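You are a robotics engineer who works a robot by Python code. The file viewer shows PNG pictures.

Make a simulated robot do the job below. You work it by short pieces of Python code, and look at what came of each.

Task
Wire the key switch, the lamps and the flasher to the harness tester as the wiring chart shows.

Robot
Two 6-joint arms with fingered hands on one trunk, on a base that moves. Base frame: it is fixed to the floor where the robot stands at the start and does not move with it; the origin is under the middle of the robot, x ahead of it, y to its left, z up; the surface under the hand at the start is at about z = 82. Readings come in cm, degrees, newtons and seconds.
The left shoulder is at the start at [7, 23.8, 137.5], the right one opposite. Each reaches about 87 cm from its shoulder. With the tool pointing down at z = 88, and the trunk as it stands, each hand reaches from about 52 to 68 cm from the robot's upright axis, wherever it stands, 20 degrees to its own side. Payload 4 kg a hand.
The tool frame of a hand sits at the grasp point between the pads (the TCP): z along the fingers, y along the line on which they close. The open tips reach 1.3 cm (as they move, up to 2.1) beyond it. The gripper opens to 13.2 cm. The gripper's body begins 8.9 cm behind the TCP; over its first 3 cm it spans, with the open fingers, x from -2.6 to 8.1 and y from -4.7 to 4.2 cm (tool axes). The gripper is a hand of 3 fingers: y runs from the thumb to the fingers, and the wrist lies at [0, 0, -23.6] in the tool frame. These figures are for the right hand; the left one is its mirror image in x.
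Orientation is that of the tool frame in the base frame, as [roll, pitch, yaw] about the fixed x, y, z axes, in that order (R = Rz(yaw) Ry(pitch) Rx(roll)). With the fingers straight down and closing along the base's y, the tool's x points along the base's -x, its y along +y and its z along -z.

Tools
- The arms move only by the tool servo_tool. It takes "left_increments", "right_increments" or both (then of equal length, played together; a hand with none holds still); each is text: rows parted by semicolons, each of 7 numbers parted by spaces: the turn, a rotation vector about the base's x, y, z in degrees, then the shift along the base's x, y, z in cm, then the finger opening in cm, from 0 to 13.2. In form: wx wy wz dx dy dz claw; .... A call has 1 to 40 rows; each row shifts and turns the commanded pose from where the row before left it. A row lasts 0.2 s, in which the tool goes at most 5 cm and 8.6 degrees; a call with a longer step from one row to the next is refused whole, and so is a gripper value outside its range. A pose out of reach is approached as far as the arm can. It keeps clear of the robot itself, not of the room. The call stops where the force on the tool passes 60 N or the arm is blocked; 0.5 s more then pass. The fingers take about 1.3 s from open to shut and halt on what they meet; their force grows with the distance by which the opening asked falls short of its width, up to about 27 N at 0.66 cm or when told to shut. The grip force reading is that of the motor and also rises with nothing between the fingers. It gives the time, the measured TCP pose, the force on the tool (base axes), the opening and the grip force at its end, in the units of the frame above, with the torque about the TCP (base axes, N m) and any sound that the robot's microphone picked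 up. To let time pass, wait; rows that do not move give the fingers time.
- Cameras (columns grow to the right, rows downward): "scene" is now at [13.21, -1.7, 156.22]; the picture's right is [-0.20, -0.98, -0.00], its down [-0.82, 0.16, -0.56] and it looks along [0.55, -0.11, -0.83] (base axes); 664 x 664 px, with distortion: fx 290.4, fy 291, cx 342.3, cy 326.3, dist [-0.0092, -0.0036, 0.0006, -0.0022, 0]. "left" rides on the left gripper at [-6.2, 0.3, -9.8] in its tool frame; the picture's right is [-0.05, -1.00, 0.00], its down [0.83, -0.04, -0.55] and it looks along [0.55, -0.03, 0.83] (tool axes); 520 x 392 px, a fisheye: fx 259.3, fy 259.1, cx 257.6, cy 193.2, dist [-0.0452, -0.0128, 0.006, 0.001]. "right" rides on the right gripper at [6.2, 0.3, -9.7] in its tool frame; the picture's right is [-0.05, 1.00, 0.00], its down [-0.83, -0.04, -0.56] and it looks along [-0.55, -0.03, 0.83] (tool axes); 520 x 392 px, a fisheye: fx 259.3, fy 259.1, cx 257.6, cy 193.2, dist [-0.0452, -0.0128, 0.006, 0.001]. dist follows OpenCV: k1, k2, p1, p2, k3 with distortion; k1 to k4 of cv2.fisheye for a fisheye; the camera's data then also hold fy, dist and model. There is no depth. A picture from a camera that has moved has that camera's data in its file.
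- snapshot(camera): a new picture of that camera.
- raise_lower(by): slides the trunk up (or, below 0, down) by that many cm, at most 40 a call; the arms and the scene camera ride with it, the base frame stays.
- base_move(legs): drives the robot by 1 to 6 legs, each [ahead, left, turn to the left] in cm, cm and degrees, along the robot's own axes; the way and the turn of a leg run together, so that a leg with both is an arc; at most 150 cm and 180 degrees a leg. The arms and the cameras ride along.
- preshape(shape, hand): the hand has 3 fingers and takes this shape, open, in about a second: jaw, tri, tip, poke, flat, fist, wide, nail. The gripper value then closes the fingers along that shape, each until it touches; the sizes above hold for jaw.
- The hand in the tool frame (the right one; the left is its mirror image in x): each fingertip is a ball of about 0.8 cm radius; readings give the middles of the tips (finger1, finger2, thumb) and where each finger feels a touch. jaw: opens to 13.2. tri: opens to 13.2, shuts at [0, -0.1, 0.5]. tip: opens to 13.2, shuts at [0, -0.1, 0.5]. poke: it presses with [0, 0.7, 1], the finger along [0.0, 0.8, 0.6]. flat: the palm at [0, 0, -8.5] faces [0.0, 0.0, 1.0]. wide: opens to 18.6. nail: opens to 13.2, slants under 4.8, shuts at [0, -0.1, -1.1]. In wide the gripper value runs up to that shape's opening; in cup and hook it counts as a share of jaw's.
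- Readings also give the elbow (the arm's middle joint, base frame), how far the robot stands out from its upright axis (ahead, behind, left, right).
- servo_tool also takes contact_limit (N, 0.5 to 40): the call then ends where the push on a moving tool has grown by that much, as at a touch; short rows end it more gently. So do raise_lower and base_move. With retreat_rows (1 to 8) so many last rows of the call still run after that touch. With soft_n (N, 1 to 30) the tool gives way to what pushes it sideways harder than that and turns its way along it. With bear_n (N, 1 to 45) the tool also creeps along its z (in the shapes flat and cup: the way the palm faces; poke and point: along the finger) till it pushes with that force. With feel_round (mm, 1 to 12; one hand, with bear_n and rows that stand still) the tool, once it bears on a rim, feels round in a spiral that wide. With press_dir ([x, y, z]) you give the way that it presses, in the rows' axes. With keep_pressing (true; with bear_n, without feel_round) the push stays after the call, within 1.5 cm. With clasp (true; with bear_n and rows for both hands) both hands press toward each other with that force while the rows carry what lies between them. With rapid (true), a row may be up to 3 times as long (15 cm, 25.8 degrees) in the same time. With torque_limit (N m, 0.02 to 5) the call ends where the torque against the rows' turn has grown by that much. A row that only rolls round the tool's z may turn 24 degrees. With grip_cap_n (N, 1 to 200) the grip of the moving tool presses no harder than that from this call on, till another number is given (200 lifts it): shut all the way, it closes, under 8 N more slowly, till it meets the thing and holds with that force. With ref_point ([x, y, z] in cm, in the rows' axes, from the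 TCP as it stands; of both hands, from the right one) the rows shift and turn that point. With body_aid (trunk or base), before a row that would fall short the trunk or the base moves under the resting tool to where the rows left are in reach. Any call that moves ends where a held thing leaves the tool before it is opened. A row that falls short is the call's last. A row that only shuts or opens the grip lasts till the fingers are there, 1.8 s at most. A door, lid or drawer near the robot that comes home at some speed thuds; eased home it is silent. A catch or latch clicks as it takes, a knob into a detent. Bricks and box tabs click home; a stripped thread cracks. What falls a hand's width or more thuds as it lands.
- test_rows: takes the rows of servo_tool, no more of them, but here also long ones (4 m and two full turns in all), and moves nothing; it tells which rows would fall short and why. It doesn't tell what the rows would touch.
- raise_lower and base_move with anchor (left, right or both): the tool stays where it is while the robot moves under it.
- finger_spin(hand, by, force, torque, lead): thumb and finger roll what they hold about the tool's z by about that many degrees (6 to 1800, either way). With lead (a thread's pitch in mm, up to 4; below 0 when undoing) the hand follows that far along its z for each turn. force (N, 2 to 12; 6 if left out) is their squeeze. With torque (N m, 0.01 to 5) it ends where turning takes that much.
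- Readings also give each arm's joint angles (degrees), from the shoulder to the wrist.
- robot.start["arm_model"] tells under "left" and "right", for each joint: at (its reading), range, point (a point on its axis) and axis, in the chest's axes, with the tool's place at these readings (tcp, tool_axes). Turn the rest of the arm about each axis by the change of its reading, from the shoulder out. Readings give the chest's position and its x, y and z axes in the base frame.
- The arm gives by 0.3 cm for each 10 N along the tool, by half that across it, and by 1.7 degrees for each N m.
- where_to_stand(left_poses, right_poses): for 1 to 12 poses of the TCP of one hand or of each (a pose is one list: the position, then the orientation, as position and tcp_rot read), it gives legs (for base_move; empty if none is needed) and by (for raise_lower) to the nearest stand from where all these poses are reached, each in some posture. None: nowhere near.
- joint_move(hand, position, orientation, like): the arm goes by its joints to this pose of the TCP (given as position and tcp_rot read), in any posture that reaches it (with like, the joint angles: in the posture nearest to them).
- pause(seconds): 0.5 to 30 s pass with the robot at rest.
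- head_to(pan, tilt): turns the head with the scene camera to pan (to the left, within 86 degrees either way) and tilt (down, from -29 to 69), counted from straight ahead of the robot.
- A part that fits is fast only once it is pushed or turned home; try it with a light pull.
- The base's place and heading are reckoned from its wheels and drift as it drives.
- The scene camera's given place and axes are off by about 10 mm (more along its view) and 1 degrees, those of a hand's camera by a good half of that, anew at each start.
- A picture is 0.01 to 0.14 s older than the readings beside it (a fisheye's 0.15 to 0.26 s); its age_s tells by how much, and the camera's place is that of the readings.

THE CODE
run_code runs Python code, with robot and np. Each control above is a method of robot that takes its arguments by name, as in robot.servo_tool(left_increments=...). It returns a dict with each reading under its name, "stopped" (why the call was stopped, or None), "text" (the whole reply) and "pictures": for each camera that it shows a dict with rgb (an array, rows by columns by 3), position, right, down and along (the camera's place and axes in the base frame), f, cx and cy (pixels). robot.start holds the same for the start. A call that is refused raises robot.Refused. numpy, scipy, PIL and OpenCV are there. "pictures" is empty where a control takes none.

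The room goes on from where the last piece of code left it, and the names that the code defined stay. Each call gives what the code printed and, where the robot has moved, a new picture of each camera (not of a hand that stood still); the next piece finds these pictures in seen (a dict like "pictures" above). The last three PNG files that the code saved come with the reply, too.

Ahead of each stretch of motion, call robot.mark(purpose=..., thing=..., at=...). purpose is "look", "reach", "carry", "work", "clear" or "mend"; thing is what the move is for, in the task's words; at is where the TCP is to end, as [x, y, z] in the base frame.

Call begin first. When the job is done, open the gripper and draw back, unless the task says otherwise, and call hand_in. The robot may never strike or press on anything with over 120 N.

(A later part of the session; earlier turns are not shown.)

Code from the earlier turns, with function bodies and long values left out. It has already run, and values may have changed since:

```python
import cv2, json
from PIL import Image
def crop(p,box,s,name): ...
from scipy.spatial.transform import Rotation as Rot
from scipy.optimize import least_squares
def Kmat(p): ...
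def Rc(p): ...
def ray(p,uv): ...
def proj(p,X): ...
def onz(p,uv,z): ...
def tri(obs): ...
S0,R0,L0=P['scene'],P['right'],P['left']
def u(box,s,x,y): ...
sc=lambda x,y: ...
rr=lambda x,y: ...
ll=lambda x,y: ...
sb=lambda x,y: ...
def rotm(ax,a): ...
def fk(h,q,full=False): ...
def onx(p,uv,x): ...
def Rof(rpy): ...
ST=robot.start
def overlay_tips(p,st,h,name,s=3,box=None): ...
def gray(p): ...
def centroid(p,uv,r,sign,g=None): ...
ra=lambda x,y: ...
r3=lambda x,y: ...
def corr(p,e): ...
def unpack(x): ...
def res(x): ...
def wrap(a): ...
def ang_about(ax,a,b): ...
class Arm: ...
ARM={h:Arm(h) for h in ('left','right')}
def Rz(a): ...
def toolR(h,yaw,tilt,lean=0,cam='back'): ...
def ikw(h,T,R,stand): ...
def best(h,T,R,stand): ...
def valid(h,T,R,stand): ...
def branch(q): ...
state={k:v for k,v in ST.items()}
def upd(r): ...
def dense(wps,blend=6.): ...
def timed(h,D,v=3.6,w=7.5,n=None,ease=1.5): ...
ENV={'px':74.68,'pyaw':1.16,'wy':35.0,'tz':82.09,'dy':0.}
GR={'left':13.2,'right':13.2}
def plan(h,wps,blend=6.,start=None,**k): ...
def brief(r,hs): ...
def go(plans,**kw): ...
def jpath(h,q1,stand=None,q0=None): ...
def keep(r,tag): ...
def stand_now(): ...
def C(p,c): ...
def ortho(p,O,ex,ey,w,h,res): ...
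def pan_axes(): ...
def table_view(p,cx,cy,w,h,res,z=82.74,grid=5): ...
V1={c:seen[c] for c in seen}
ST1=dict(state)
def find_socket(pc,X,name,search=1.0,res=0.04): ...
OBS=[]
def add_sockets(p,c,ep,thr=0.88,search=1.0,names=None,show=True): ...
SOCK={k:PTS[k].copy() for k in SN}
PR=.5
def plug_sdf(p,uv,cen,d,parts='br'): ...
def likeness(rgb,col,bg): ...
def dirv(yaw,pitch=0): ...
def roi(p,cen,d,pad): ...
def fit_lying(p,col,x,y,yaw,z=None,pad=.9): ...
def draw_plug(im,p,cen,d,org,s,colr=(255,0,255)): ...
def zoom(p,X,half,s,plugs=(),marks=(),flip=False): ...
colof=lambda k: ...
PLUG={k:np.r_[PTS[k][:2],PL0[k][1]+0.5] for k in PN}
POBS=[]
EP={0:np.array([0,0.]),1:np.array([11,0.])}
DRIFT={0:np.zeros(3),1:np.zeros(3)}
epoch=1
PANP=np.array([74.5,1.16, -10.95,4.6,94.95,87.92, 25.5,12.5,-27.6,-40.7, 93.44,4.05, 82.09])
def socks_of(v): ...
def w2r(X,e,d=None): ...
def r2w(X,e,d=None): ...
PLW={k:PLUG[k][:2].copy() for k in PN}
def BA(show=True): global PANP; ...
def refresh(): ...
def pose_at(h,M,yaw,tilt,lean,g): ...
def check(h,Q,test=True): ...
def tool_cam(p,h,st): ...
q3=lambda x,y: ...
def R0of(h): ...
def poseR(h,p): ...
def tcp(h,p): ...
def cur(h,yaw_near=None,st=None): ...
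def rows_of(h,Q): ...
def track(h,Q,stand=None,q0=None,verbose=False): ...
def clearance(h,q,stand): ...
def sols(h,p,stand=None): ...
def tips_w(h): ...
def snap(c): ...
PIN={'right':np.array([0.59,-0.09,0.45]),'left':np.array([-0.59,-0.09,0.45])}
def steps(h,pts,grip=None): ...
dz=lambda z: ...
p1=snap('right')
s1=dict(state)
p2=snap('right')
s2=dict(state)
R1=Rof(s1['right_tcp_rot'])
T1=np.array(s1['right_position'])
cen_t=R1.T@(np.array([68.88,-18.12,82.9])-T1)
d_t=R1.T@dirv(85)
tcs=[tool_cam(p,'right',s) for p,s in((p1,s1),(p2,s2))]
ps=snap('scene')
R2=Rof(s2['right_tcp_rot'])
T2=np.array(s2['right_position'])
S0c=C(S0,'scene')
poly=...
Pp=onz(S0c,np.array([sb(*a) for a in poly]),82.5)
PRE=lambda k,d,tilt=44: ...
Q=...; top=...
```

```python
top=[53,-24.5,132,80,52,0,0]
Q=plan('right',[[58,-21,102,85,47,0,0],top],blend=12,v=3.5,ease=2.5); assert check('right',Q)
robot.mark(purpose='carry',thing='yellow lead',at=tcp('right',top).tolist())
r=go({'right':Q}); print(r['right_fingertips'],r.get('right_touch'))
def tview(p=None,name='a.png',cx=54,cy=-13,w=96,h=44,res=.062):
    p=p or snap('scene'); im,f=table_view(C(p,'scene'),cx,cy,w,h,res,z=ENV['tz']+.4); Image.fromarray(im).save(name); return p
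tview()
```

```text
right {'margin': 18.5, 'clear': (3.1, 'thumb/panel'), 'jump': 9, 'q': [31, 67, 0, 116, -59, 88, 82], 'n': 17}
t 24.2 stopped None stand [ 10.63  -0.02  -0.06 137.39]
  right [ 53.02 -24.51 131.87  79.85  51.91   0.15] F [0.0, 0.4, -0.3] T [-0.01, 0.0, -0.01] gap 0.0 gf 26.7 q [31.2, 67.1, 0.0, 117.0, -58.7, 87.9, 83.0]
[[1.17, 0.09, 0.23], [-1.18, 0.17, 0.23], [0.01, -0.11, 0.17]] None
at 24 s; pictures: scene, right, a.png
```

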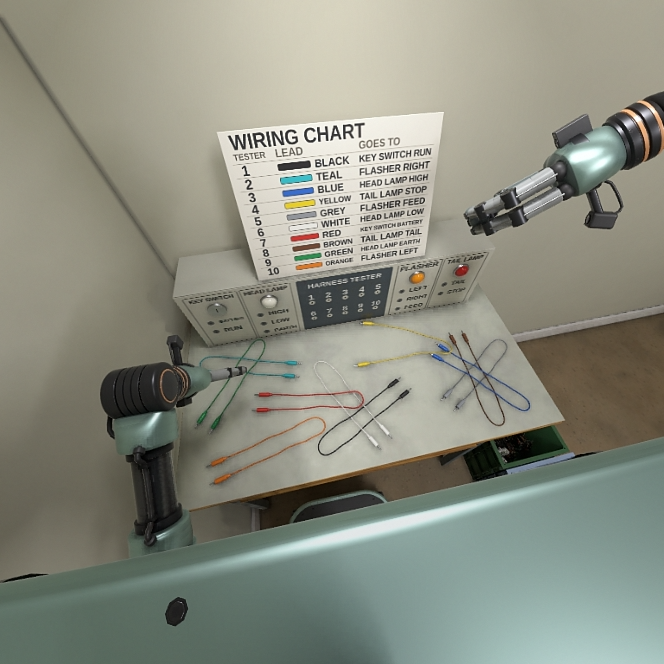

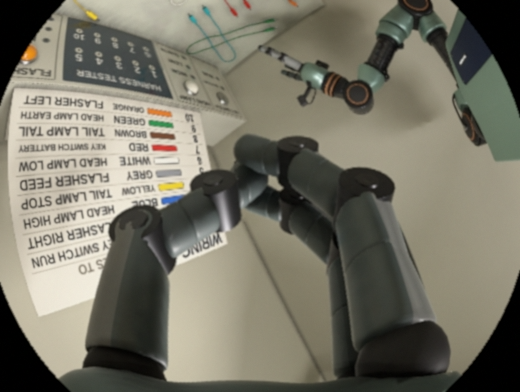

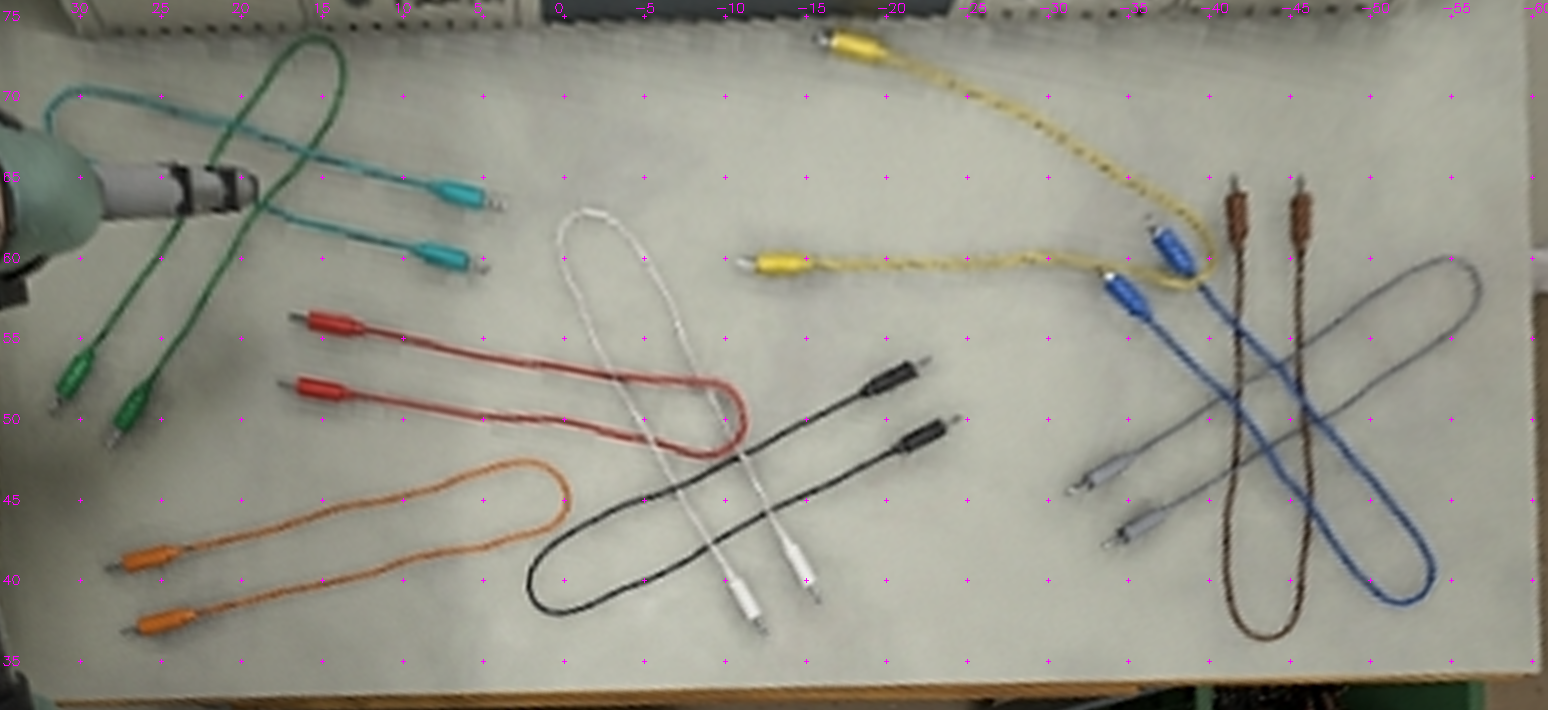

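```python
ps=snap('scene'); pcs=C(ps,'scene'); R=Rof(state['right_tcp_rot']);T=np.array(state['right_position'])
s_=6; box=(450,70,664,270); im=cv2.resize(ps['rgb'][box[1]:box[3],box[0]:box[2]],None,fx=s_,fy=s_,interpolation=cv2.INTER_CUBIC)
def pt(X): q=(proj(pcs,T+R@np.array(X,float))-box[:2]+.5)*s_-.5; return (int(q[0]),int(q[1]))
for z in range(0,-25,-4):
    for x in(-4,0,4): cv2.drawMarker(im,pt([x,0,z]),(255,0,0) if x else (0,255,0),0,10,1)
    cv2.putText(im,str(z),pt([-4,0,z]),0,.5,(255,0,0),1)
Image.fromarray(im).save('a.png'); print('view dir in tool',R.T@(T-pcs['position'])/np.linalg.norm(T-pcs['position']), R.T@(pcs['position']-T))
# lamps
print('flasher apex', tri([(C(S0,'scene'),sc(1125,182)),(C(R0,'right'),rr(657,553))]), 'tail',tri([(C(S0,'scene'),sc(1331,152)),(C(R0,'right'),rr(290,578))]))
crop(V1['right'],(150,230,240,320),8,'b.png')
im,f=table_view(pcs,63,-28,40,22,.03,z=82.6); Image.fromarray(im).save('c.png')
```

```text
view dir in tool [ 0.23 -0.97  0.02] [-10.28  43.55  -0.73]
flasher apex (array([ 74.38, -30.96,  98.88]), [array([-0.,  0.]), array([-0.,  0.])]) tail (array([ 74.69, -43.95,  98.79]), [array([ 0., -0.]), array([ 0., -0.])])
at 24 s; pictures: a.png, b.png, c.png
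```

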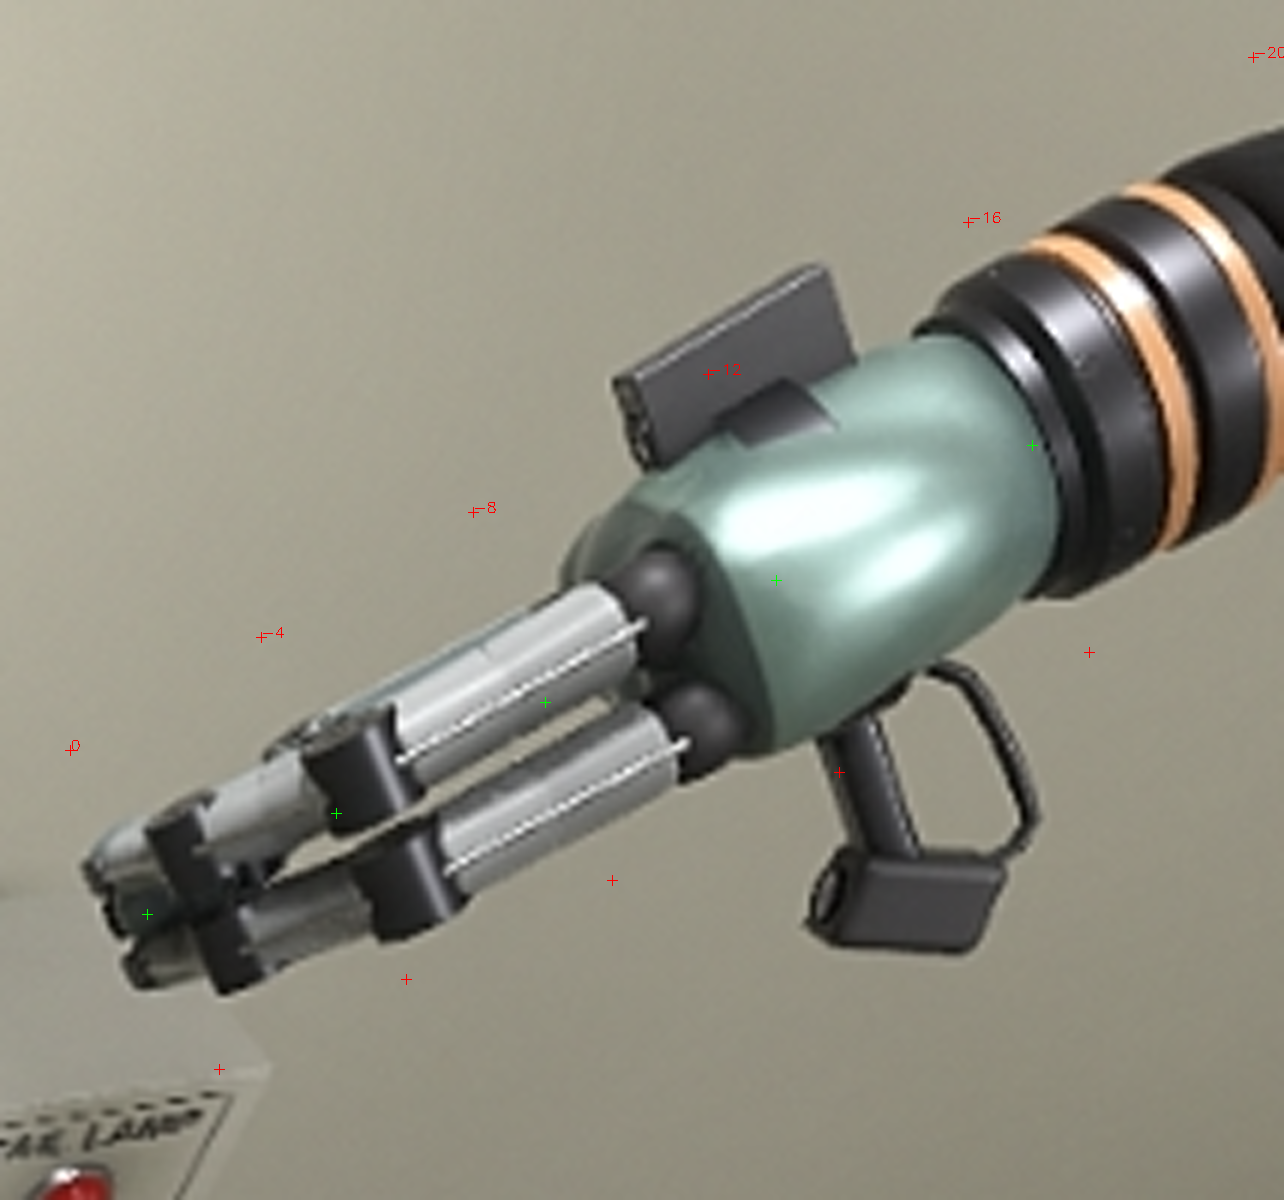

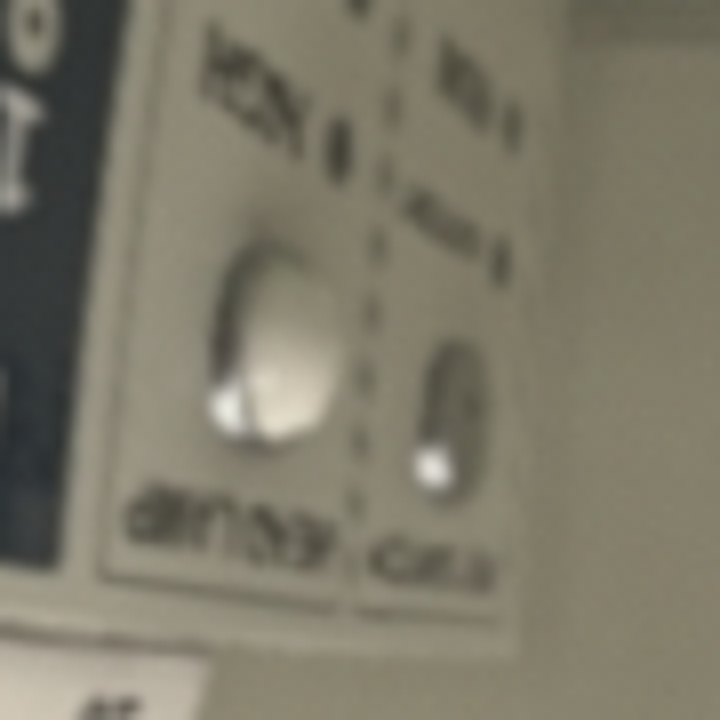

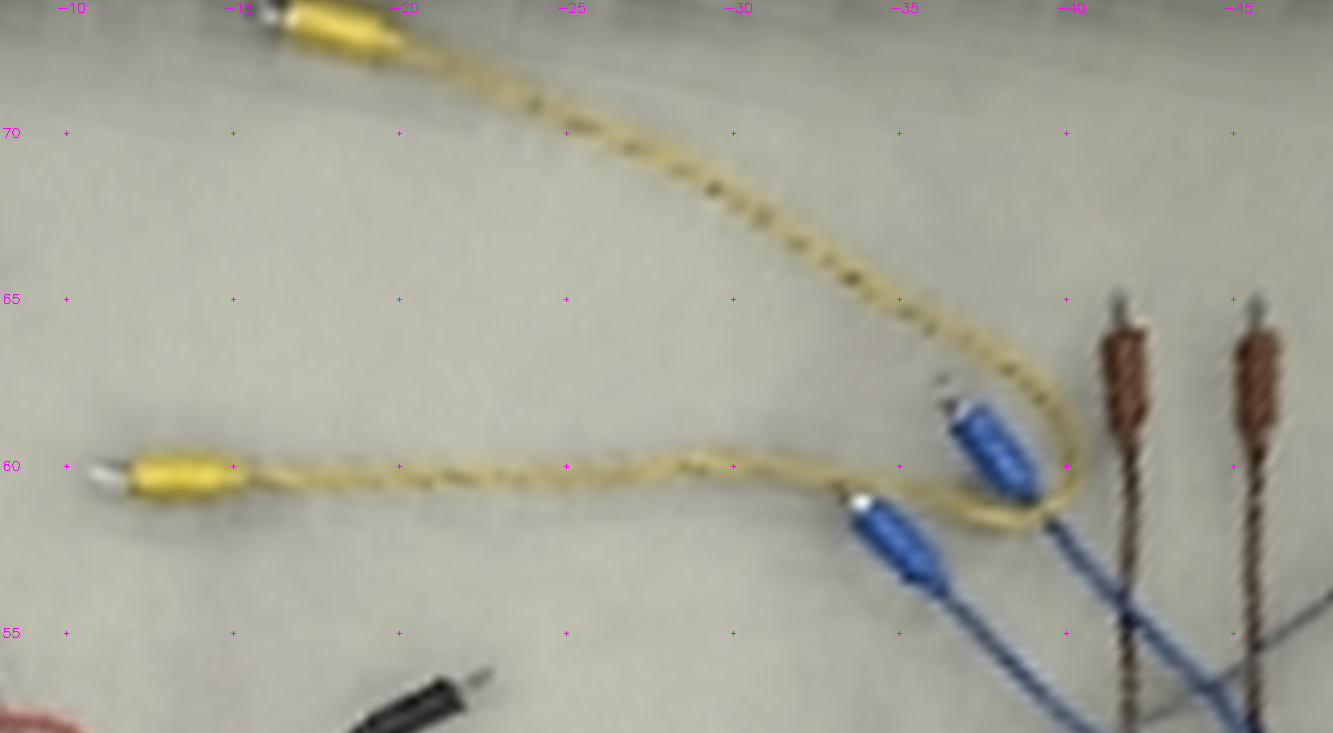

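```python
def tool_view(p,c,h,st):
    R=Rof(st[h+'_tcp_rot']); T=np.array(st[h+'_position']); q=dict(C(p,c))
    q['position']=R.T@(q['position']-T)
    for k in('right','down','along'): q[k]=R.T@q[k]
    return q
tv_now=tool_view(ps,'scene','right',state); tv1=tool_view(V1['scene'],'scene','right',ST1); tv0=tool_view(S0,'scene','right',ST); tvl=tool_view(V1['right'],'right','left',ST1)
hb=lambda x,y:u((450,70),6,x,y)
ims=[]
for tv,half,s in((tv1,32,11),(tv0,70,5)):
    print(tv['position'])
    mk=[]
    im=zoom(tv,np.array([-2,-1,-11.]),half,s)
    org=np.round(proj(tv,np.array([-2,-1,-11.]))).astype(int)-half
    for px,colr in(((615,378),(255,0,0)),((818,265),(0,255,0))):
        for y in np.arange(-8,5,1.):
            d=ray(tv_now,hb(*px)); X=tv_now['position']+d*(y-tv_now['position'][1])/d[1]
            q=(proj(tv,X)-org+.5)*s-.5; cv2.circle(im,(int(q[0]),int(q[1])),2,colr,-1)
            if y%2==0: cv2.putText(im,'%d'%y,(int(q[0])+3,int(q[1])),0,.4,colr,1)
            if tv is tv1 and y%2==0: print(X)
    ims.append(im[:700,:700])
Image.fromarray(np.hstack(ims)).save('a.png')
```

```text
[-46.51  31.1  -44.34]
[ -3.82  -8.   -12.54]
[ -4.07  -6.   -12.09]
[ -4.32  -4.   -11.63]
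[ -4.57  -2.   -11.17]
[ -4.82   0.   -10.71]
[ -5.07   2.   -10.25]
[-5.32  4.   -9.79]
[ -3.67  -8.   -16.34]
[ -3.93  -6.   -15.74]
[ -4.19  -4.   -15.13]
[ -4.44  -2.   -14.53]
[ -4.7    0.   -13.92]
[ -4.95   2.   -13.31]
[ -5.21   4.   -12.71]
[ 22.4   36.97 -35.56]
at 24 s; pictures: a.png
```

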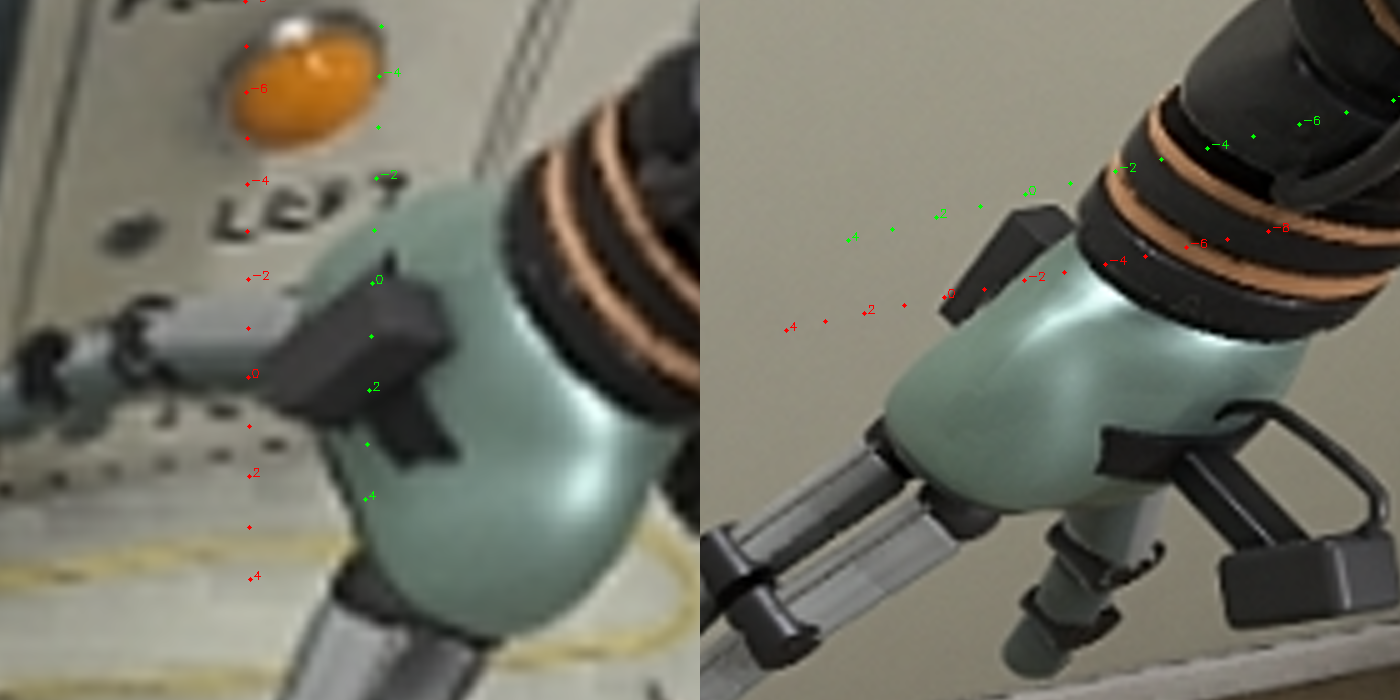

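```python
print('legs',onz(S0c,(435,441),0),onz(S0c,(266,483),0),'crate foot',onz(S0c,(465,455),0))
RHO=0.; TILT=12.
PIN={'right':np.array([0,-0.1,-0.45]),'left':np.array([0,-0.1,-0.45])}
def vrot(ax,a):
    K=np.array([[0,-ax[2],ax[1]],[ax[2],0,-ax[0]],[-ax[1],ax[0],0]]); a=np.radians(a)
    return np.eye(3)+np.sin(a)[:,None,None]*K+(1-np.cos(a))[:,None,None]*(K@K)
def vang(ax,a,b):
    a=a-np.outer(a@ax,ax); b=b-np.outer(b@ax,ax); return np.degrees(np.arctan2(np.cross(a,b)@ax,(a*b).sum(1)))
def vtwo(a1,a2,p,q):
    c=a1@a2; al=(c*(p@a2)-q@a1)/(c*c-1); be=(c*(q@a1)-p@a2)/(c*c-1); cr=np.cross(a1,a2)
    g2=((p*p).sum(1)-al*al-be*be-2*al*be*c)/(cr@cr); g=np.sqrt(np.where(g2<0,np.nan,g2)); o=[]
    for s in(1,-1):
        z=np.outer(al,a1)+np.outer(be,a2)+np.outer(s*g,cr); o.append((vang(a1,z,q),vang(a2,p,z)))
    return o
def vik(h,p,SS):
    s=ARM[h]; B=vrot([0,0,1],SS[:,2]); c=np.c_[SS[:,:2],SS[:,3]]+B@np.array([.55,-.2,0]); Bt=B.transpose(0,2,1)
    T=np.einsum('nij,nj->ni',Bt,tcp(h,p)-c)-[.3,0,-.3]; R=Bt@poseR(h,p); w=T+R@s.wl-s.S; d=np.linalg.norm(w,axis=1)
    q4=np.where((d>s.d4[0])|(d<s.d4[-1]),np.nan,np.interp(d,s.d4[::-1],s.q4[::-1])); R4=vrot(s.a[3],q4)
    a,b=vtwo(s.a[0],s.a[1],s.E-s.S+R4@(s.W-s.E),w); k=np.abs(a[1])<np.abs(b[1]); q1=np.where(k,a[0],b[0]); q2=np.where(k,a[1],b[1])
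    R12=vrot(s.a[0],q1)@vrot(s.a[1],q2); Rw=(R12@R4).transpose(0,2,1)@R@s.R0.T; N=len(SS)
    a,b=vtwo(s.a[4],s.a[5],np.tile(s.a[6],(N,1)),Rw@s.a[6]); k=a[1]<b[1]; q5=np.where(k,a[0],b[0]); q6=np.where(k,a[1],b[1])
    R7=(vrot(s.a[4],q5)@vrot(s.a[5],q6)).transpose(0,2,1)@Rw; q7=vang(s.a[6],np.tile(s.a[5],(N,1)),R7@s.a[5])
    q=np.c_[q1,q2,0*q1,q4,q5,q6,q7]; m=np.minimum(q-s.rng[:,0],s.rng[:,1]-q); m[:,2]=99; m[:,3]=np.minimum(m[:,3],(q4-22)*.7); m[:,1]*=1.5
    el=np.einsum('nij,nj->ni',B,s.S+R12@(s.E-s.S))+c
    m=np.nan_to_num(m.min(1),nan=-99); m=np.where(el[:,1]+7>ENV['wy']-2,-99,m); m=np.where(el[:,2]<97,-99,m)
    return m,q
PARK={'left':np.array([43,23.4,-39.]),'right':np.array([43,-23.8,-39.])}
def stand_ok(SS,idle):
    B=vrot([0,0,1],SS[:,2]); ok=np.ones(len(SS),bool)
    def W(v): return np.einsum('nij,j->ni',B,np.array([v[0],v[1],0.]))[:,:2]+SS[:,:2]
    wy=lambda X:ENV['wy']+.0185*(X[:,0]-33)
    for v,rad in(((7,24.5),7.5),((3,23.5),7),((15,15),10),((-16,15),10)):
        X=W(v); ok&=X[:,1]+rad<wy(X)-2
    for v in((15,15),(15,-15)):
        X=W(v)
        for leg in((37,29),(37,-57)): ok&=np.hypot(X[:,0]-leg[0],X[:,1]-leg[1]-ENV['dy'])>14.5
        ok&=X[:,1]-10>-62+ENV['dy']
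    if idle is not None:
        X=W(PARK[idle]); ok&=(X[:,1]+(8.5 if GR[idle]>6 else 6)<wy(X)-2)&(X[:,0]<62)&(SS[:,3]+PARK[idle][2]>89)
    return ok
def cands(s0):
    g=np.meshgrid(np.arange(-14,17,2.),np.arange(-38,1,2.),np.arange(-25,26,5.),np.unique(np.r_[s0[3],131,137.4,143,148.5]),indexing='ij')
    SS=np.stack([a.ravel() for a in g],1); SS[:,1]+=ENV['dy']
    return np.r_[[np.r_[s0[:3],z] for z in np.unique(SS[:,3])],SS]
def mcost(a,b):
    d=np.hypot(b[...,0]-a[...,0],b[...,1]-a[...,1]); t=np.abs(b[...,2]-a[...,2]); z=np.abs(b[...,3]-a[...,3])
    return (d+t>.01)*1+.025*d+.03*t+(z>.5)*.7+.03*z
def plan_stands(h,groups,s0=None,top=3,mmin=6):
    s0=np.array(s0 if s0 is not None else stand_now()); SS=cands(s0); idle='left' if h=='right' else 'right'
    ok=stand_ok(SS,idle); ok[(np.abs(SS-s0).sum(1)<1e-6)]=True; SS=SS[ok]; M=[];QQ=[]
    for g in groups:
        r=[vik(h,p,SS) for p in g]; M.append(np.min([a[0] for a in r],0)); QQ.append(r[0][1])
    pen=[np.where(m<mmin,99,.07*np.maximum(16-m,0)) for m in M]
    cost=mcost(s0,SS)+pen[0]; paths=[[i] for i in range(len(SS))]; idx=np.arange(len(SS))
    for gi in range(1,len(groups)):
        a=np.where(cost<50)[0]; b=np.where(pen[gi]<50)[0]
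        if not len(a) or not len(b): print('none',gi,[m.max() for m in M]); return
        Cc=cost[a][:,None]+mcost(SS[idx[a]][:,None],SS[b][None]); j=Cc.argmin(0)
        cost=Cc.min(0)+pen[gi][b]; paths=[paths[a[jj]]+[bb] for jj,bb in zip(j,b)]; idx=b
    out=[]
    for i in np.argsort(cost)[:top]:
        if cost[i]>50: print('none',[m.max() for m in M]); break
        print(h,'cost %.1f'%cost[i],*['| %s m%d q%s'%(np.round(SS[k],1).tolist(),M[g][k],np.round(QQ[g][k]).astype(int).tolist()) for g,k in enumerate(paths[i])]); out.append([SS[k] for k in paths[i]])
    return out
SP=-1.25   # pinch station behind the body's middle
def pickpose(v,up=0,g=2.0): return np.r_[np.array([v[0],v[1],ENV['tz']+PR+up])+SP*dirv(v[2]),v[2],TILT,0,g]
def inspose(k,back=0,g=0): return np.r_[SOCK[k]-dirv(ENV['pyaw'])*(1.2-SP+back),ENV['pyaw'],TILT,0,g]
def pickset(v): return [pickpose(v),pickpose(v,7)]
def insset(k): return [inspose(k),inspose(k,6)+[0,0,2,0,0,0,0]]
vB,q=fit_lying(pcs,'yellow',59.7,-13.5,90); print(vB,q)
o=plan_stands('right',[pickset(vB),insset('STOP')],top=4)
o=plan_stands('right',[pickset(vB+[0,0,-10]),insset('STOP')],top=4)
```

```text
legs [ 38.5  -53.83   0.  ] [35.68 32.58  0.  ] crate foot [ 29.21 -66.29   0.  ]
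[ 59.57 -13.3   89.78] 0.958599854152708
right cost 2.2 | [6.0, -14.1, 20.0, 137.4] m12 q[11, -1, 0, 82, 10, -90, -159] | [6.0, -14.1, 20.0, 137.4] m28 q[15, 32, 0, 78, 29, -84, -77]
right cost 2.2 | [6.0, -14.1, 20.0, 137.4] m12 q[11, -1, 0, 82, 10, -90, -159] | [6.0, -14.1, 20.0, 137.4] m28 q[15, 32, 0, 78, 29, -84, -77]
right cost 2.2 | [8.0, -14.1, 20.0, 137.4] m12 q[8, -2, 0, 87, 9, -90, -159] | [8.0, -14.1, 20.0, 137.4] m29 q[11, 34, 0, 84, 30, -84, -75]
right cost 2.2 | [8.0, -14.1, 20.0, 137.4] m12 q[8, -2, 0, 87, 9, -90, -159] | [8.0, -14.1, 20.0, 137.4] m29 q[11, 34, 0, 84, 30, -84, -75]
right cost 1.7 | [8.0, -6.1, 10.0, 137.4] m12 q[9, -3, 0, 85, 8, -90, -159] | [8.0, -6.1, 10.0, 137.4] m27 q[24, 27, 0, 70, 24, -83, -90]
right cost 1.7 | [8.0, -6.1, 10.0, 137.4] m12 q[9, -3, 0, 85, 8, -90, -159] | [8.0, -6.1, 10.0, 137.4] m27 q[24, 27, 0, 70, 24, -83, -90]
right cost 1.7 | [8.0, -8.1, 10.0, 137.4] m13 q[10, -6, 0, 84, 5, -89, -159] | [8.0, -8.1, 10.0, 137.4] m25 q[23, 24, 0, 71, 22, -84, -89]
right cost 1.7 | [8.0, -8.1, 10.0, 137.4] m13 q[10, -6, 0, 84, 5, -89, -159] | [8.0, -8.1, 10.0, 137.4] m25 q[23, 24, 0, 71, 22, -84, -89]
at 24 s; pictures: none, as the robot has not moved
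```

```python
stB=(6,-14.1,20,137.4)
hov=pickpose(vB,11,13.2)+[0,0,0,-4,3,0,0]; print(sols('right',hov,stB))
qh=vik('right',hov,np.array([stB]))[1][0]; jpath('right',qh,stB)
for top in ([52,-26,131,60,50,0,0],[54,-26,132,50,55,0,0],[54,-24,132,70,55,0,0],[52,-22,131,70,60,0,0]):
    Q=plan('right',[[57,-18,100,80,20,0,0],top],start=pickpose(vB),blend=12); t=track('right',Q,stB,q0=[11,-1,0,82,10,-90,-159])
    Q2=plan('right',[[62,-33,112,30,30,0,0],inspose('STOP',6)],blend=12,start=np.array(top,float)); print(top,t,track('right',Q2,stB,q0=t['q']))
```

```text
[(9, [13, 1, 0, 99, 15, -106, -151]), (-1, [13, 1, 0, 99, -165, 106, 29])]
   [ 54.09 -22.51 132.99] 14.9 palm-/chart
   [ 56.81 -16.26 141.11] 12.6 thumb/chart
   [ 62.88 -16.25 148.49] 9.7 cam/chart
   [ 71.8  -20.61 150.22] 2.7 cam/chart
   [ 80.68 -25.75 143.74] -2.1 cam/chart
   [ 85.52 -28.17 130.17] -2.8 palm+/chart
   [ 83.32 -26.2  113.85] -2.4 palm-/chart
   [ 73.68 -20.71 100.31] -0.5 thumb/panel
   [ 59.19 -14.54  93.65] 9.6 thumb/panel
[52, -26, 131, 60, 50, 0, 0] {'margin': -999.0, 'clear': (4.0, 'fin/table'), 'jump': 15, 'q': [5, 53, 0, 135, 72, -87, -100], 'n': 16} {'margin': -999.0, 'clear': (6.7, 'fin/panel'), 'jump': 42, 'q': [3, 37, 0, 92, 33, -84, -70], 'n': 15}
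[54, -26, 132, 50, 55, 0, 0] {'margin': -999.0, 'clear': (4.1, 'fin/table'), 'jump': 17, 'q': [4, 57, 0, 135, 72, -80, -95], 'n': 16} {'margin': -999.0, 'clear': (6.7, 'fin/panel'), 'jump': 38, 'q': [3, 37, 0, 92, 33, -84, -70], 'n': 15}
[54, -24, 132, 70, 55, 0, 0] {'margin': -999.0, 'clear': (4.1, 'fin/table'), 'jump': 19, 'q': [5, 69, 0, 134, 86, -70, -102], 'n': 16} {'margin': -999.0, 'clear': (6.7, 'fin/panel'), 'jump': 45, 'q': [3, 37, 0, 92, 33, -84, -70], 'n': 15}
[52, -22, 131, 70, 60, 0, 0] {'margin': -999.0, 'clear': (4.0, 'fin/table'), 'jump': 22, 'q': [1, 71, 0, 136, 85, -63, -101], 'n': 16} {'margin': -999.0, 'clear': (6.7, 'fin/panel'), 'jump': 45, 'q': [3, 37, 0, 92, 33, -84, -70], 'n': 15}
at 24 s; pictures: none, as the robot has not moved
```

```python
q0=np.array(state['right_joint angles']); 
def jl(h,qa,qb,stand,n=9):
    x,y,th,zc=stand;B=Rz(th); c=np.array([x,y,0])+B@np.array([0.55,-0.2,zc]); Ps=[];cl=(99,'')
    for t in np.linspace(0,1,n):
        q=qa+(qb-qa)*t; Ps.append(B@fk(h,q)[0]+c); cl=min(cl,clearance(h,q,stand))
    Ps=np.array(Ps); d=Ps[-1]-Ps[0]; d/=np.linalg.norm(d); r=Ps-Ps[0]; dev=np.linalg.norm(r-np.outer(r@d,d),axis=1).max()
    return np.linalg.norm(np.diff(Ps,axis=0),axis=1).sum(),cl,dev,Ps
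out=[]
for q1 in(-30,-20,-10,0):
  for q2 in(15,30,45):
    for q4 in(110,122,134):
      for q5 in(-40,-10):
        qm=np.array([q1,q2,0,q4,q5,-15,-45.]); a=jl('right',q0,qm,stB,7); b=jl('right',qm,qh,stB,7)
        out.append((round(a[0]+b[0]),round(min(a[1][0],b[1][0]),1),round(a[2]),round(b[2]),qm.tolist(),a[3][-1]))
out=[o for o in out if o[1]>5]; out.sort(key=lambda o:o[0])
for o in out[:8]: print(o)
res_=[]
for x in(52,56,60):
  for y in(-30,-24,-18):
    for yaw in(60,80):
      for tilt in(30,45,60):
        top=np.array([x,y,132,yaw,tilt,0,0.]); m,q=vik('right',top,np.array([stB,stB[:3]+(131,)]))
        if m.max()>4: res_.append((top[:5].tolist(),m.round(),q[0].round()))
for a in res_: print(*a)
```

```text
(70, np.float64(8.0), 10, 9, [-30.0, 15.0, 0.0, 134.0, -10.0, -15.0, -45.0], array([ 60.53, -20.96, 113.01]))
(72, np.float64(8.5), 10, 8, [-30.0, 15.0, 0.0, 122.0, -10.0, -15.0, -45.0], array([ 61.35, -23.45, 101.79]))
(72, np.float64(7.0), 10, 12, [-30.0, 30.0, 0.0, 134.0, -10.0, -15.0, -45.0], array([ 60.71, -20.97, 113.3 ]))
(73, np.float64(7.2), 11, 12, [-30.0, 15.0, 0.0, 134.0, -40.0, -15.0, -45.0], array([ 61.41, -23.31, 114.92]))
(74, np.float64(7.7), 11, 11, [-30.0, 15.0, 0.0, 122.0, -40.0, -15.0, -45.0], array([ 62.48, -25.67, 103.74]))
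(74, np.float64(6.0), 11, 9, [-20.0, 15.0, 0.0, 122.0, -10.0, -15.0, -45.0], array([ 66.58, -21.54, 109.56]))
(75, np.float64(7.3), 10, 10, [-30.0, 30.0, 0.0, 122.0, -10.0, -15.0, -45.0], array([ 62.84, -25.59, 102.96]))
(75, np.float64(5.8), 12, 9, [-20.0, 15.0, 0.0, 134.0, -10.0, -15.0, -45.0], array([ 63.93, -19.71, 120.62]))
[52.0, -30.0, 132.0, 60.0, 30.0] [-99.   4.] [ nan  nan  nan 135.  nan  nan  nan]
[52.0, -18.0, 132.0, 80.0, 45.0] [9. 4.] [ 37.  54.   0. 135.  98. -94. -89.]
[56.0, -30.0, 132.0, 80.0, 30.0] [19. -9.] [  34.   79.    0.  121.  112.  -96. -109.]
[56.0, -24.0, 132.0, 60.0, 45.0] [-99.  14.] [ nan  nan  nan 137.  nan  nan  nan]
[56.0, -24.0, 132.0, 80.0, 45.0] [-99.  17.] [ nan  nan  nan 126.  nan  nan  nan]
[56.0, -18.0, 132.0, 60.0, 45.0] [ 7. -6.] [  40.   42.    0.  137.   78. -107.  -73.]
[56.0, -18.0, 132.0, 60.0, 60.0] [-99.   5.] [ nan  nan  nan 144.  nan  nan  nan]
[56.0, -18.0, 132.0, 80.0, 45.0] [13.  0.] [  40.   46.    0.  127.   92. -102.  -95.]
[56.0, -18.0, 132.0, 80.0, 60.0] [-99.  17.] [ nan  nan  nan 130.  nan  nan  nan]
[60.0, -30.0, 132.0, 60.0, 30.0] [ 10. -12.] [  40.   67.    0.  121.   95. -105.  -89.]
[60.0, -30.0, 132.0, 80.0, 45.0] [-99.  21.] [ nan  nan  nan 114.  nan  nan  nan]
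[60.0, -24.0, 132.0, 60.0, 45.0] [15. 13.] [ 26.  82.   0. 129.  99. -70. -87.]
[60.0, -24.0, 132.0, 80.0, 45.0] [25.  8.] [  35.   64.    0.  118.  104.  -90. -109.]
[60.0, -18.0, 132.0, 60.0, 45.0] [ 6. -6.] [  42.   38.    0.  129.   73. -109.  -81.]
[60.0, -18.0, 132.0, 60.0, 60.0] [ 8. 12.] [ 19.  76.   0. 136.  85. -54. -79.]
[60.0, -18.0, 132.0, 80.0, 45.0] [ 8. -2.] [  43.   40.    0.  119.   87. -107. -101.]
[60.0, -18.0, 132.0, 80.0, 60.0] [22. 26.] [  26.   61.    0.  122.  103.  -71. -110.]
at 24 s; pictures: none, as the robot has not moved
```

```python
def drive(t,**kw):
    global epoch
    s=stand_now(); th=t[2]-s[2]; d=Rz(-s[2])[:2,:2]@(np.array(t[:2])-s[:2]); r=None
    if np.hypot(*d)>.8 or abs(th)>.8:
        a=np.radians(th)
        if abs(a)>1e-3: d=np.linalg.solve(np.array([[np.sin(a),-(1-np.cos(a))],[1-np.cos(a),np.sin(a)]])/a,d)
        r=upd(robot.base_move(legs=[[float(d[0]),float(d[1]),float(th)]],**kw)); epoch+=1; EP[epoch]=np.array(stand_now()[:2])
        o=r2w(np.r_[EP[epoch],0],epoch-1); DRIFT[epoch]=np.r_[o[:2]-EP[epoch],DRIFT[epoch-1][2]]; refresh()
        print('drive',r['stopped'],np.round(stand_now(),2),r['robot x, y, heading'])
    if abs(t[3]-s[3])>1.5:
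        r=upd(robot.raise_lower(by=float(t[3]-stand_now()[3]))); print('trunk',r['stopped'],np.round(stand_now(),2))
    return r
def jmove(h,T,R,like):
    r=upd(robot.joint_move(hand=h,position=[float(x) for x in T],orientation=Rot.from_matrix(R).as_euler('xyz',degrees=True).tolist(),like=[float(x) for x in like])); brief(r,[h]); return r
def fkw(h,q,stand=None):
    x,y,th,zc=stand or stand_now();B=Rz(th); c=np.array([x,y,0])+B@np.array([0.55,-0.2,zc]); T,R=fk(h,q); return B@T+c,B@R
robot.mark(purpose='mend',thing='yellow lead',at=tcp('right',pickpose(vB)).tolist())
r=upd(robot.preshape(shape='nail',hand='right')); GR['right']=13.2; print(r['right_fingertips'])
drive(stB)
qm=np.array([-25,18,0,126,-10,-15,-45.]); print(jl('right',np.array(state['right_joint angles']),qm,stand_now())[:3])
jmove('right',*fkw('right',qm),qm)
qh=vik('right',hov,np.array([stand_now()]))[1][0]; a=jl('right',np.array(state['right_joint angles']),qh,stand_now()); print(a[:3],a[3][:,2].min()); assert a[1][0]>4
jmove('right',tcp('right',hov),poseR('right',hov),qh)
```

```text
[[1.16, 6.9, 0.61], [-1.24, 6.77, 0.67], [0.02, -7.0, 0.65]]
drive None [  5.95 -14.04  19.87 137.47] [6.15, -14.04, 20.2]
(np.float64(44.68485355653252), (np.float64(8.766666330815577), 'thumb/chart'), np.float64(10.344801735435494))
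t 31.1 stopped None stand [  5.73 -14.08  19.88 137.3 ]
  right [ 63.5  -22.2  109.42  22.42  85.92  18.98] F [0.4, -0.1, -1.4] T [0.0, 0.01, -0.04] gap 13.13 gf 0.1 q [-25.3, 17.9, 0.0, 126.7, -10.4, -15.3, -44.6]
(np.float64(27.96606883114101), (np.float64(7.1256783492433104), 'thumb/panel'), np.float64(9.227211056231363)) 92.62013196588191
t 34.3 stopped None stand [  5.74 -14.05  19.88 137.4 ]
  right [ 59.45 -14.59  93.88  85.85  14.8   -0.19] F [-1.0, 0.2, -0.5] T [0.01, 0.0, 0.02] gap 13.13 gf 0.0 q [12.6, 0.3, 0.0, 100.4, 14.2, -106.0, -151.3]
at 34 s; pictures: scene, right, left
```

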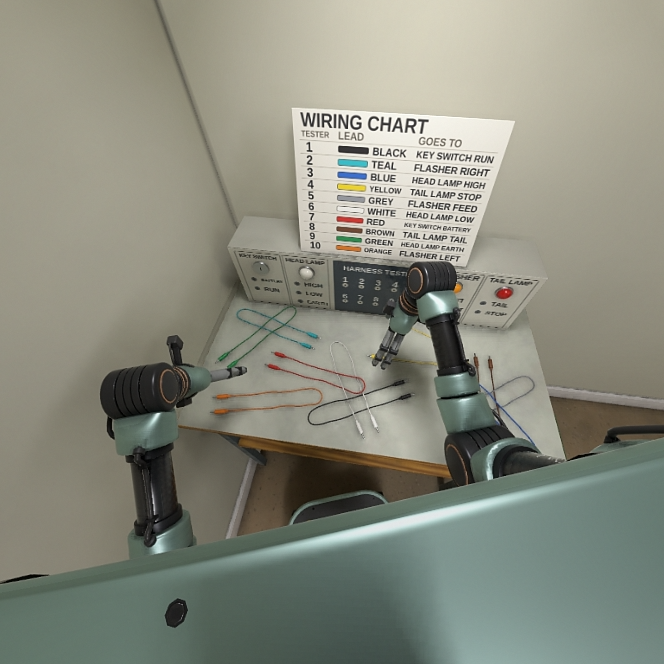

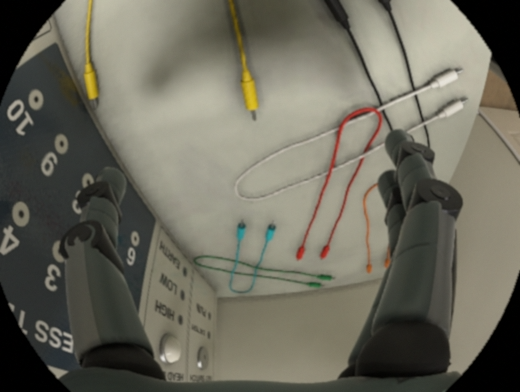

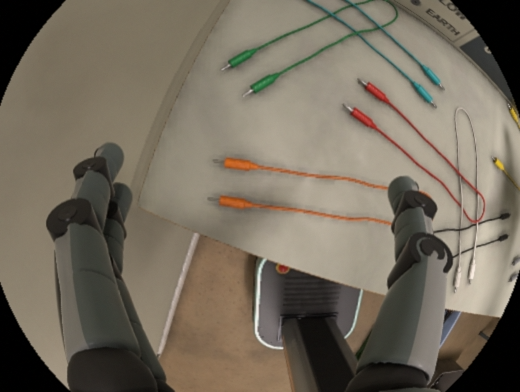

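```python
def reloc(pics,search=1.5,show=True):
    n0=len(OBS)
    for c,p in pics.items(): add_sockets(p,c,epoch,.86,search,show=False)
    ob=[o for o in OBS if o[2]==epoch]; W=socks_of(PANP); pcs={id(o[0]):C(o[0],o[1]) for o in ob}; d0=DRIFT[epoch].copy()
    def rs(d): return np.concatenate([(proj(pcs[id(o[0])],w2r(W[o[3]],epoch,d))-o[4])/o[5] for o in ob]+[(d-d0)/[1,1,.7]])
    s=least_squares(rs,d0,loss='soft_l1'); DRIFT[epoch]=s.x; refresh()
    if show: print('reloc n',len(OBS)-n0,'drift',s.x,'change',s.x-d0,'rms %.1f'%np.sqrt(np.mean(s.fun**2)))
V3=dict(seen); reloc(V3)
def add_plugs(p,c,ks):
    pc=C(p,c); s=''
    for k in ks:
        X=w2r(np.r_[PLW[k],0],epoch); v,q=fit_lying(pc,colof(k),X[0],X[1],PLUG[k][2]-DRIFT[epoch][2]); s+=' %s(%.2f %+.2f %+.2f)'%(k,q,v[0]-X[0],v[1]-X[1])
        if q>.9: POBS.append((p,c,epoch,k,proj(pc,[v[0],v[1],ENV['tz']+PR]),.4 if c=='scene' else .7))
    print(c,s)
add_plugs(V3['scene'],'scene',['tealA','tealB','redA','redB','greenA','greenB','orangeA','orangeB','brownA','brownB'])
add_plugs(V3['left'],'left',['tealA','tealB','redA','redB','greenA','greenB','orangeA','orangeB'])
add_plugs(V3['right'],'right',['tealA','tealB','redA','redB'])
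BA()
vB,q=fit_lying(C(V3['right'],'right'),'yellow',*vB); print(vB,q)
```

```text
reloc n 19 drift [0.17 0.03 0.02] change [ 0.07 -0.12  0.04] rms 1.6
scene  tealA(0.96 +0.03 -0.13) tealB(0.98 +0.04 -0.06) redA(0.97 +0.02 -0.11) redB(0.97 +0.02 -0.16) greenA(0.95 +0.06 -0.17) greenB(0.95 +0.16 -0.22) orangeA(0.98 +0.04 -0.14) orangeB(0.98 +0.03 -0.14) brownA(0.94 -0.00 -0.23) brownB(0.95 -0.28 -0.24)
left  tealA(0.97 -0.02 -0.15) tealB(0.98 +0.00 -0.13) redA(0.98 -0.00 -0.17) redB(0.99 +0.01 -0.19) greenA(0.98 +0.07 -0.22) greenB(0.98 +0.07 -0.22) orangeA(0.98 +0.05 -0.14) orangeB(0.98 +0.08 -0.16)
right  tealA(0.95 +0.09 +0.50) tealB(0.95 +0.06 +0.54) redA(0.98 -0.06 +0.21) redB(0.97 -0.07 +0.20)
rms per view [('s', 0, 0.3), ('r', 0, 0.3), ('s', 1, 0.2), ('r', 1, 0.5), ('l', 1, 0.3), ('r', 1, 0.3), ('r', 1, 0.6), ('s', 2, 0.3), ('r', 2, 0.5), ('l', 0, 0.3), ('l', 2, 0.3)]
scene [-0.78 -0.07 -0.65  0.34 -0.46 -0.3 ] +- [0.26 0.27 0.2  0.17 0.18 0.14]
right [ 0.39  0.45 -0.02 -0.21  0.22  1.13] +- [0.11 0.1  0.13 0.09 0.13 0.13]
left [-0.26 -0.02  0.22 -0.05  0.08  0.  ] +- [0.14 0.12 0.15 0.18 0.15 0.17]
panel [ 74.33   1.12 -10.93   4.61  95.1   88.05  25.54  12.52 -27.54 -40.58  93.57   4.07  82.15] +- [0.12 0.18 0.13 0.01 0.12 0.12 0.17 0.15 0.13 0.15 0.12 0.02 0.13]
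drift [0.14 0.08 0.05]
[ 59.51 -13.03  90.78] 0.9840421599276707
at 34 s; pictures: none, as the robot has not moved
```

```python
g=pickpose(vB,2.6,2.0)
Q=plan('right',[g],n=7); Q[1:,6]=[9,6,3.5,2,2,2,2]; assert check('right',Q)
r=go({'right':Q}); print(r['right_fingertips']); print(tips_w('right'))
p=snap('right'); pc=C(p,'right'); v,q=fit_lying(pc,'yellow',*vB); print(v,q)
cen=np.r_[v[:2],ENV['tz']+PR]
Image.fromarray(zoom(pc,cen+[0,0,1.8],85,5,[(cen,dirv(v[2]))],tips_w('right'))).save('a.png')
```

```text
right {'margin': 10.0, 'clear': (5.6, 'fin/table'), 'jump': 3, 'q': [13, -1, 0, 85, 10, -93, -160], 'n': 7}
t 36.2 stopped None stand [  5.74 -14.05  19.88 137.4 ]
  right [ 59.52 -14.24  85.29  90.58  12.2    0.39] F [-0.2, 0.2, 0.1] T [0.0, 0.0, -0.03] gap 2.65 gf 2.0 q [12.2, -1.3, 0.0, 85.5, 10.3, -93.7, -159.3]
[[1.23, 1.99, -1.12], [-1.19, 1.94, -1.1], [0.02, -2.72, -1.14]]
[[ 57.45 -15.61  85.7 ]
 [ 57.48 -13.24  86.19]
 [ 62.15 -14.38  85.94]]
[ 59.57 -13.04  90.48] 0.989234464121346
at 36 s; pictures: scene, right, a.png
```

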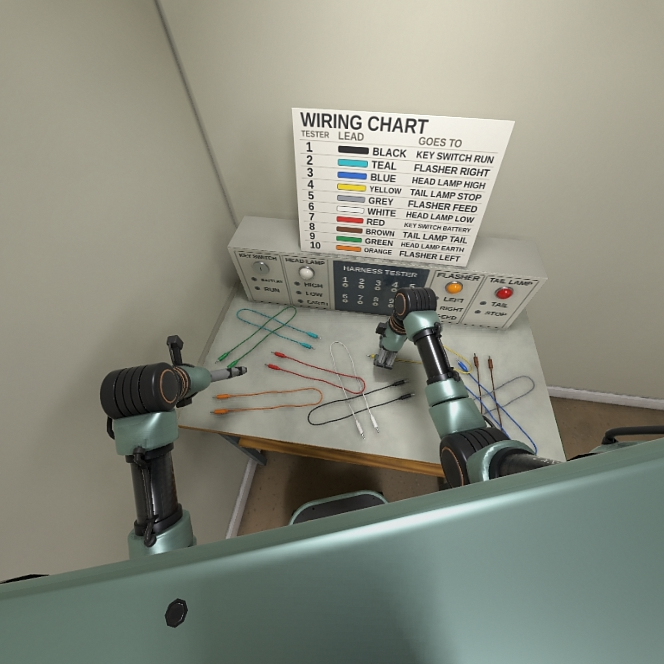

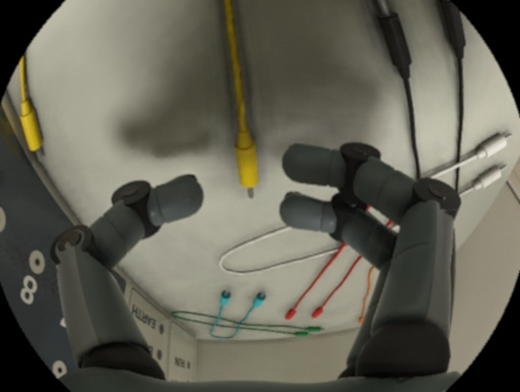

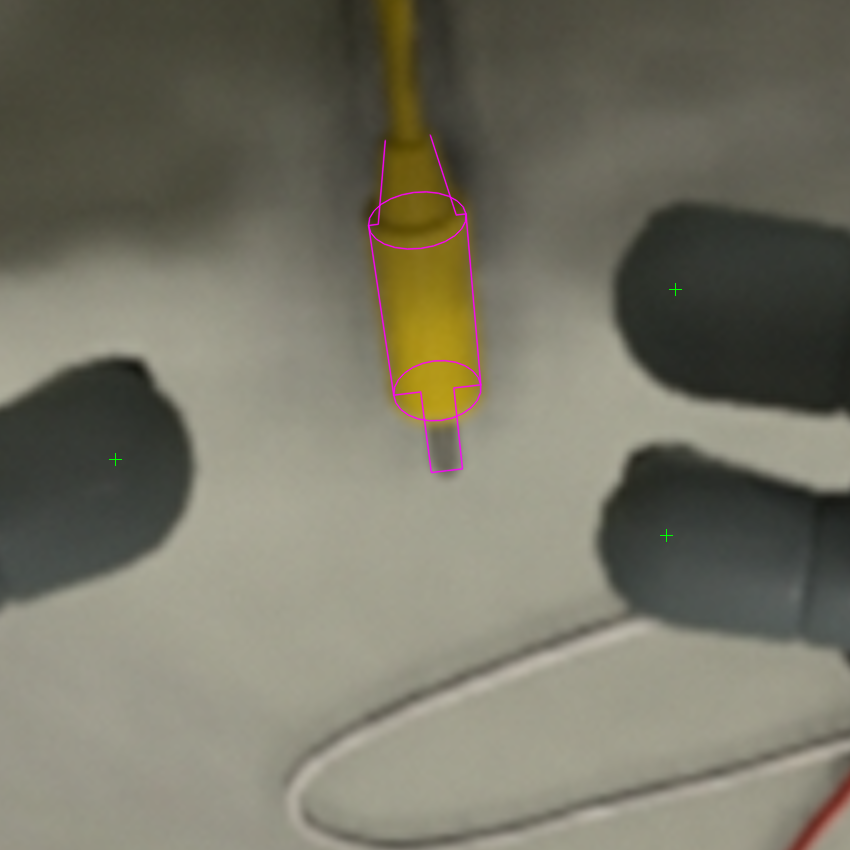

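```python
vB=v
G=pickpose(vB,0,1.7); dz=lambda z:G+[0,0,z,0,0,0,0]
Q=steps('right',[dz(2.0),dz(1.4),dz(1.0),dz(.75),dz(.6),dz(.5),dz(.4),dz(.3),dz(.2),dz(.1),dz(0),dz(-.1),dz(-.2),dz(-.3)])
r=go({'right':Q},contact_limit=3); print(r['right_fingertips'],r.get('right_touch')); print(tips_w('right'))
def touch_w(h,r):
    return [None if t is None else (np.array(r[h+'_position'])+Rof(r[h+'_tcp_rot'])@np.array(t)).round(2).tolist() for t in (r.get(h+'_touch') or [])]
print(touch_w('right',r))
```

```text
t 39.7 stopped None stand [  5.73 -14.04  19.88 137.41]
  right [ 59.65 -14.2   82.36  90.36  12.2   -0.2 ] F [-0.8, 0.0, 2.2] T [-0.03, 0.02, -0.04] gap 1.78 gf 0.2 q [11.9, -1.2, 0.0, 80.7, 10.3, -88.4, -160.3]
[[1.19, 1.51, -1.24], [-1.2, 1.71, -1.09], [0.09, -1.79, -1.26]] [[1.54, 1.08, -0.36], None, None]
[[ 58.05 -15.54  82.88]
 [ 57.83 -13.18  83.23]
 [ 61.34 -14.45  83.14]]
[[58.48, -15.7, 81.94], None, None]
at 40 s; pictures: scene, right
```

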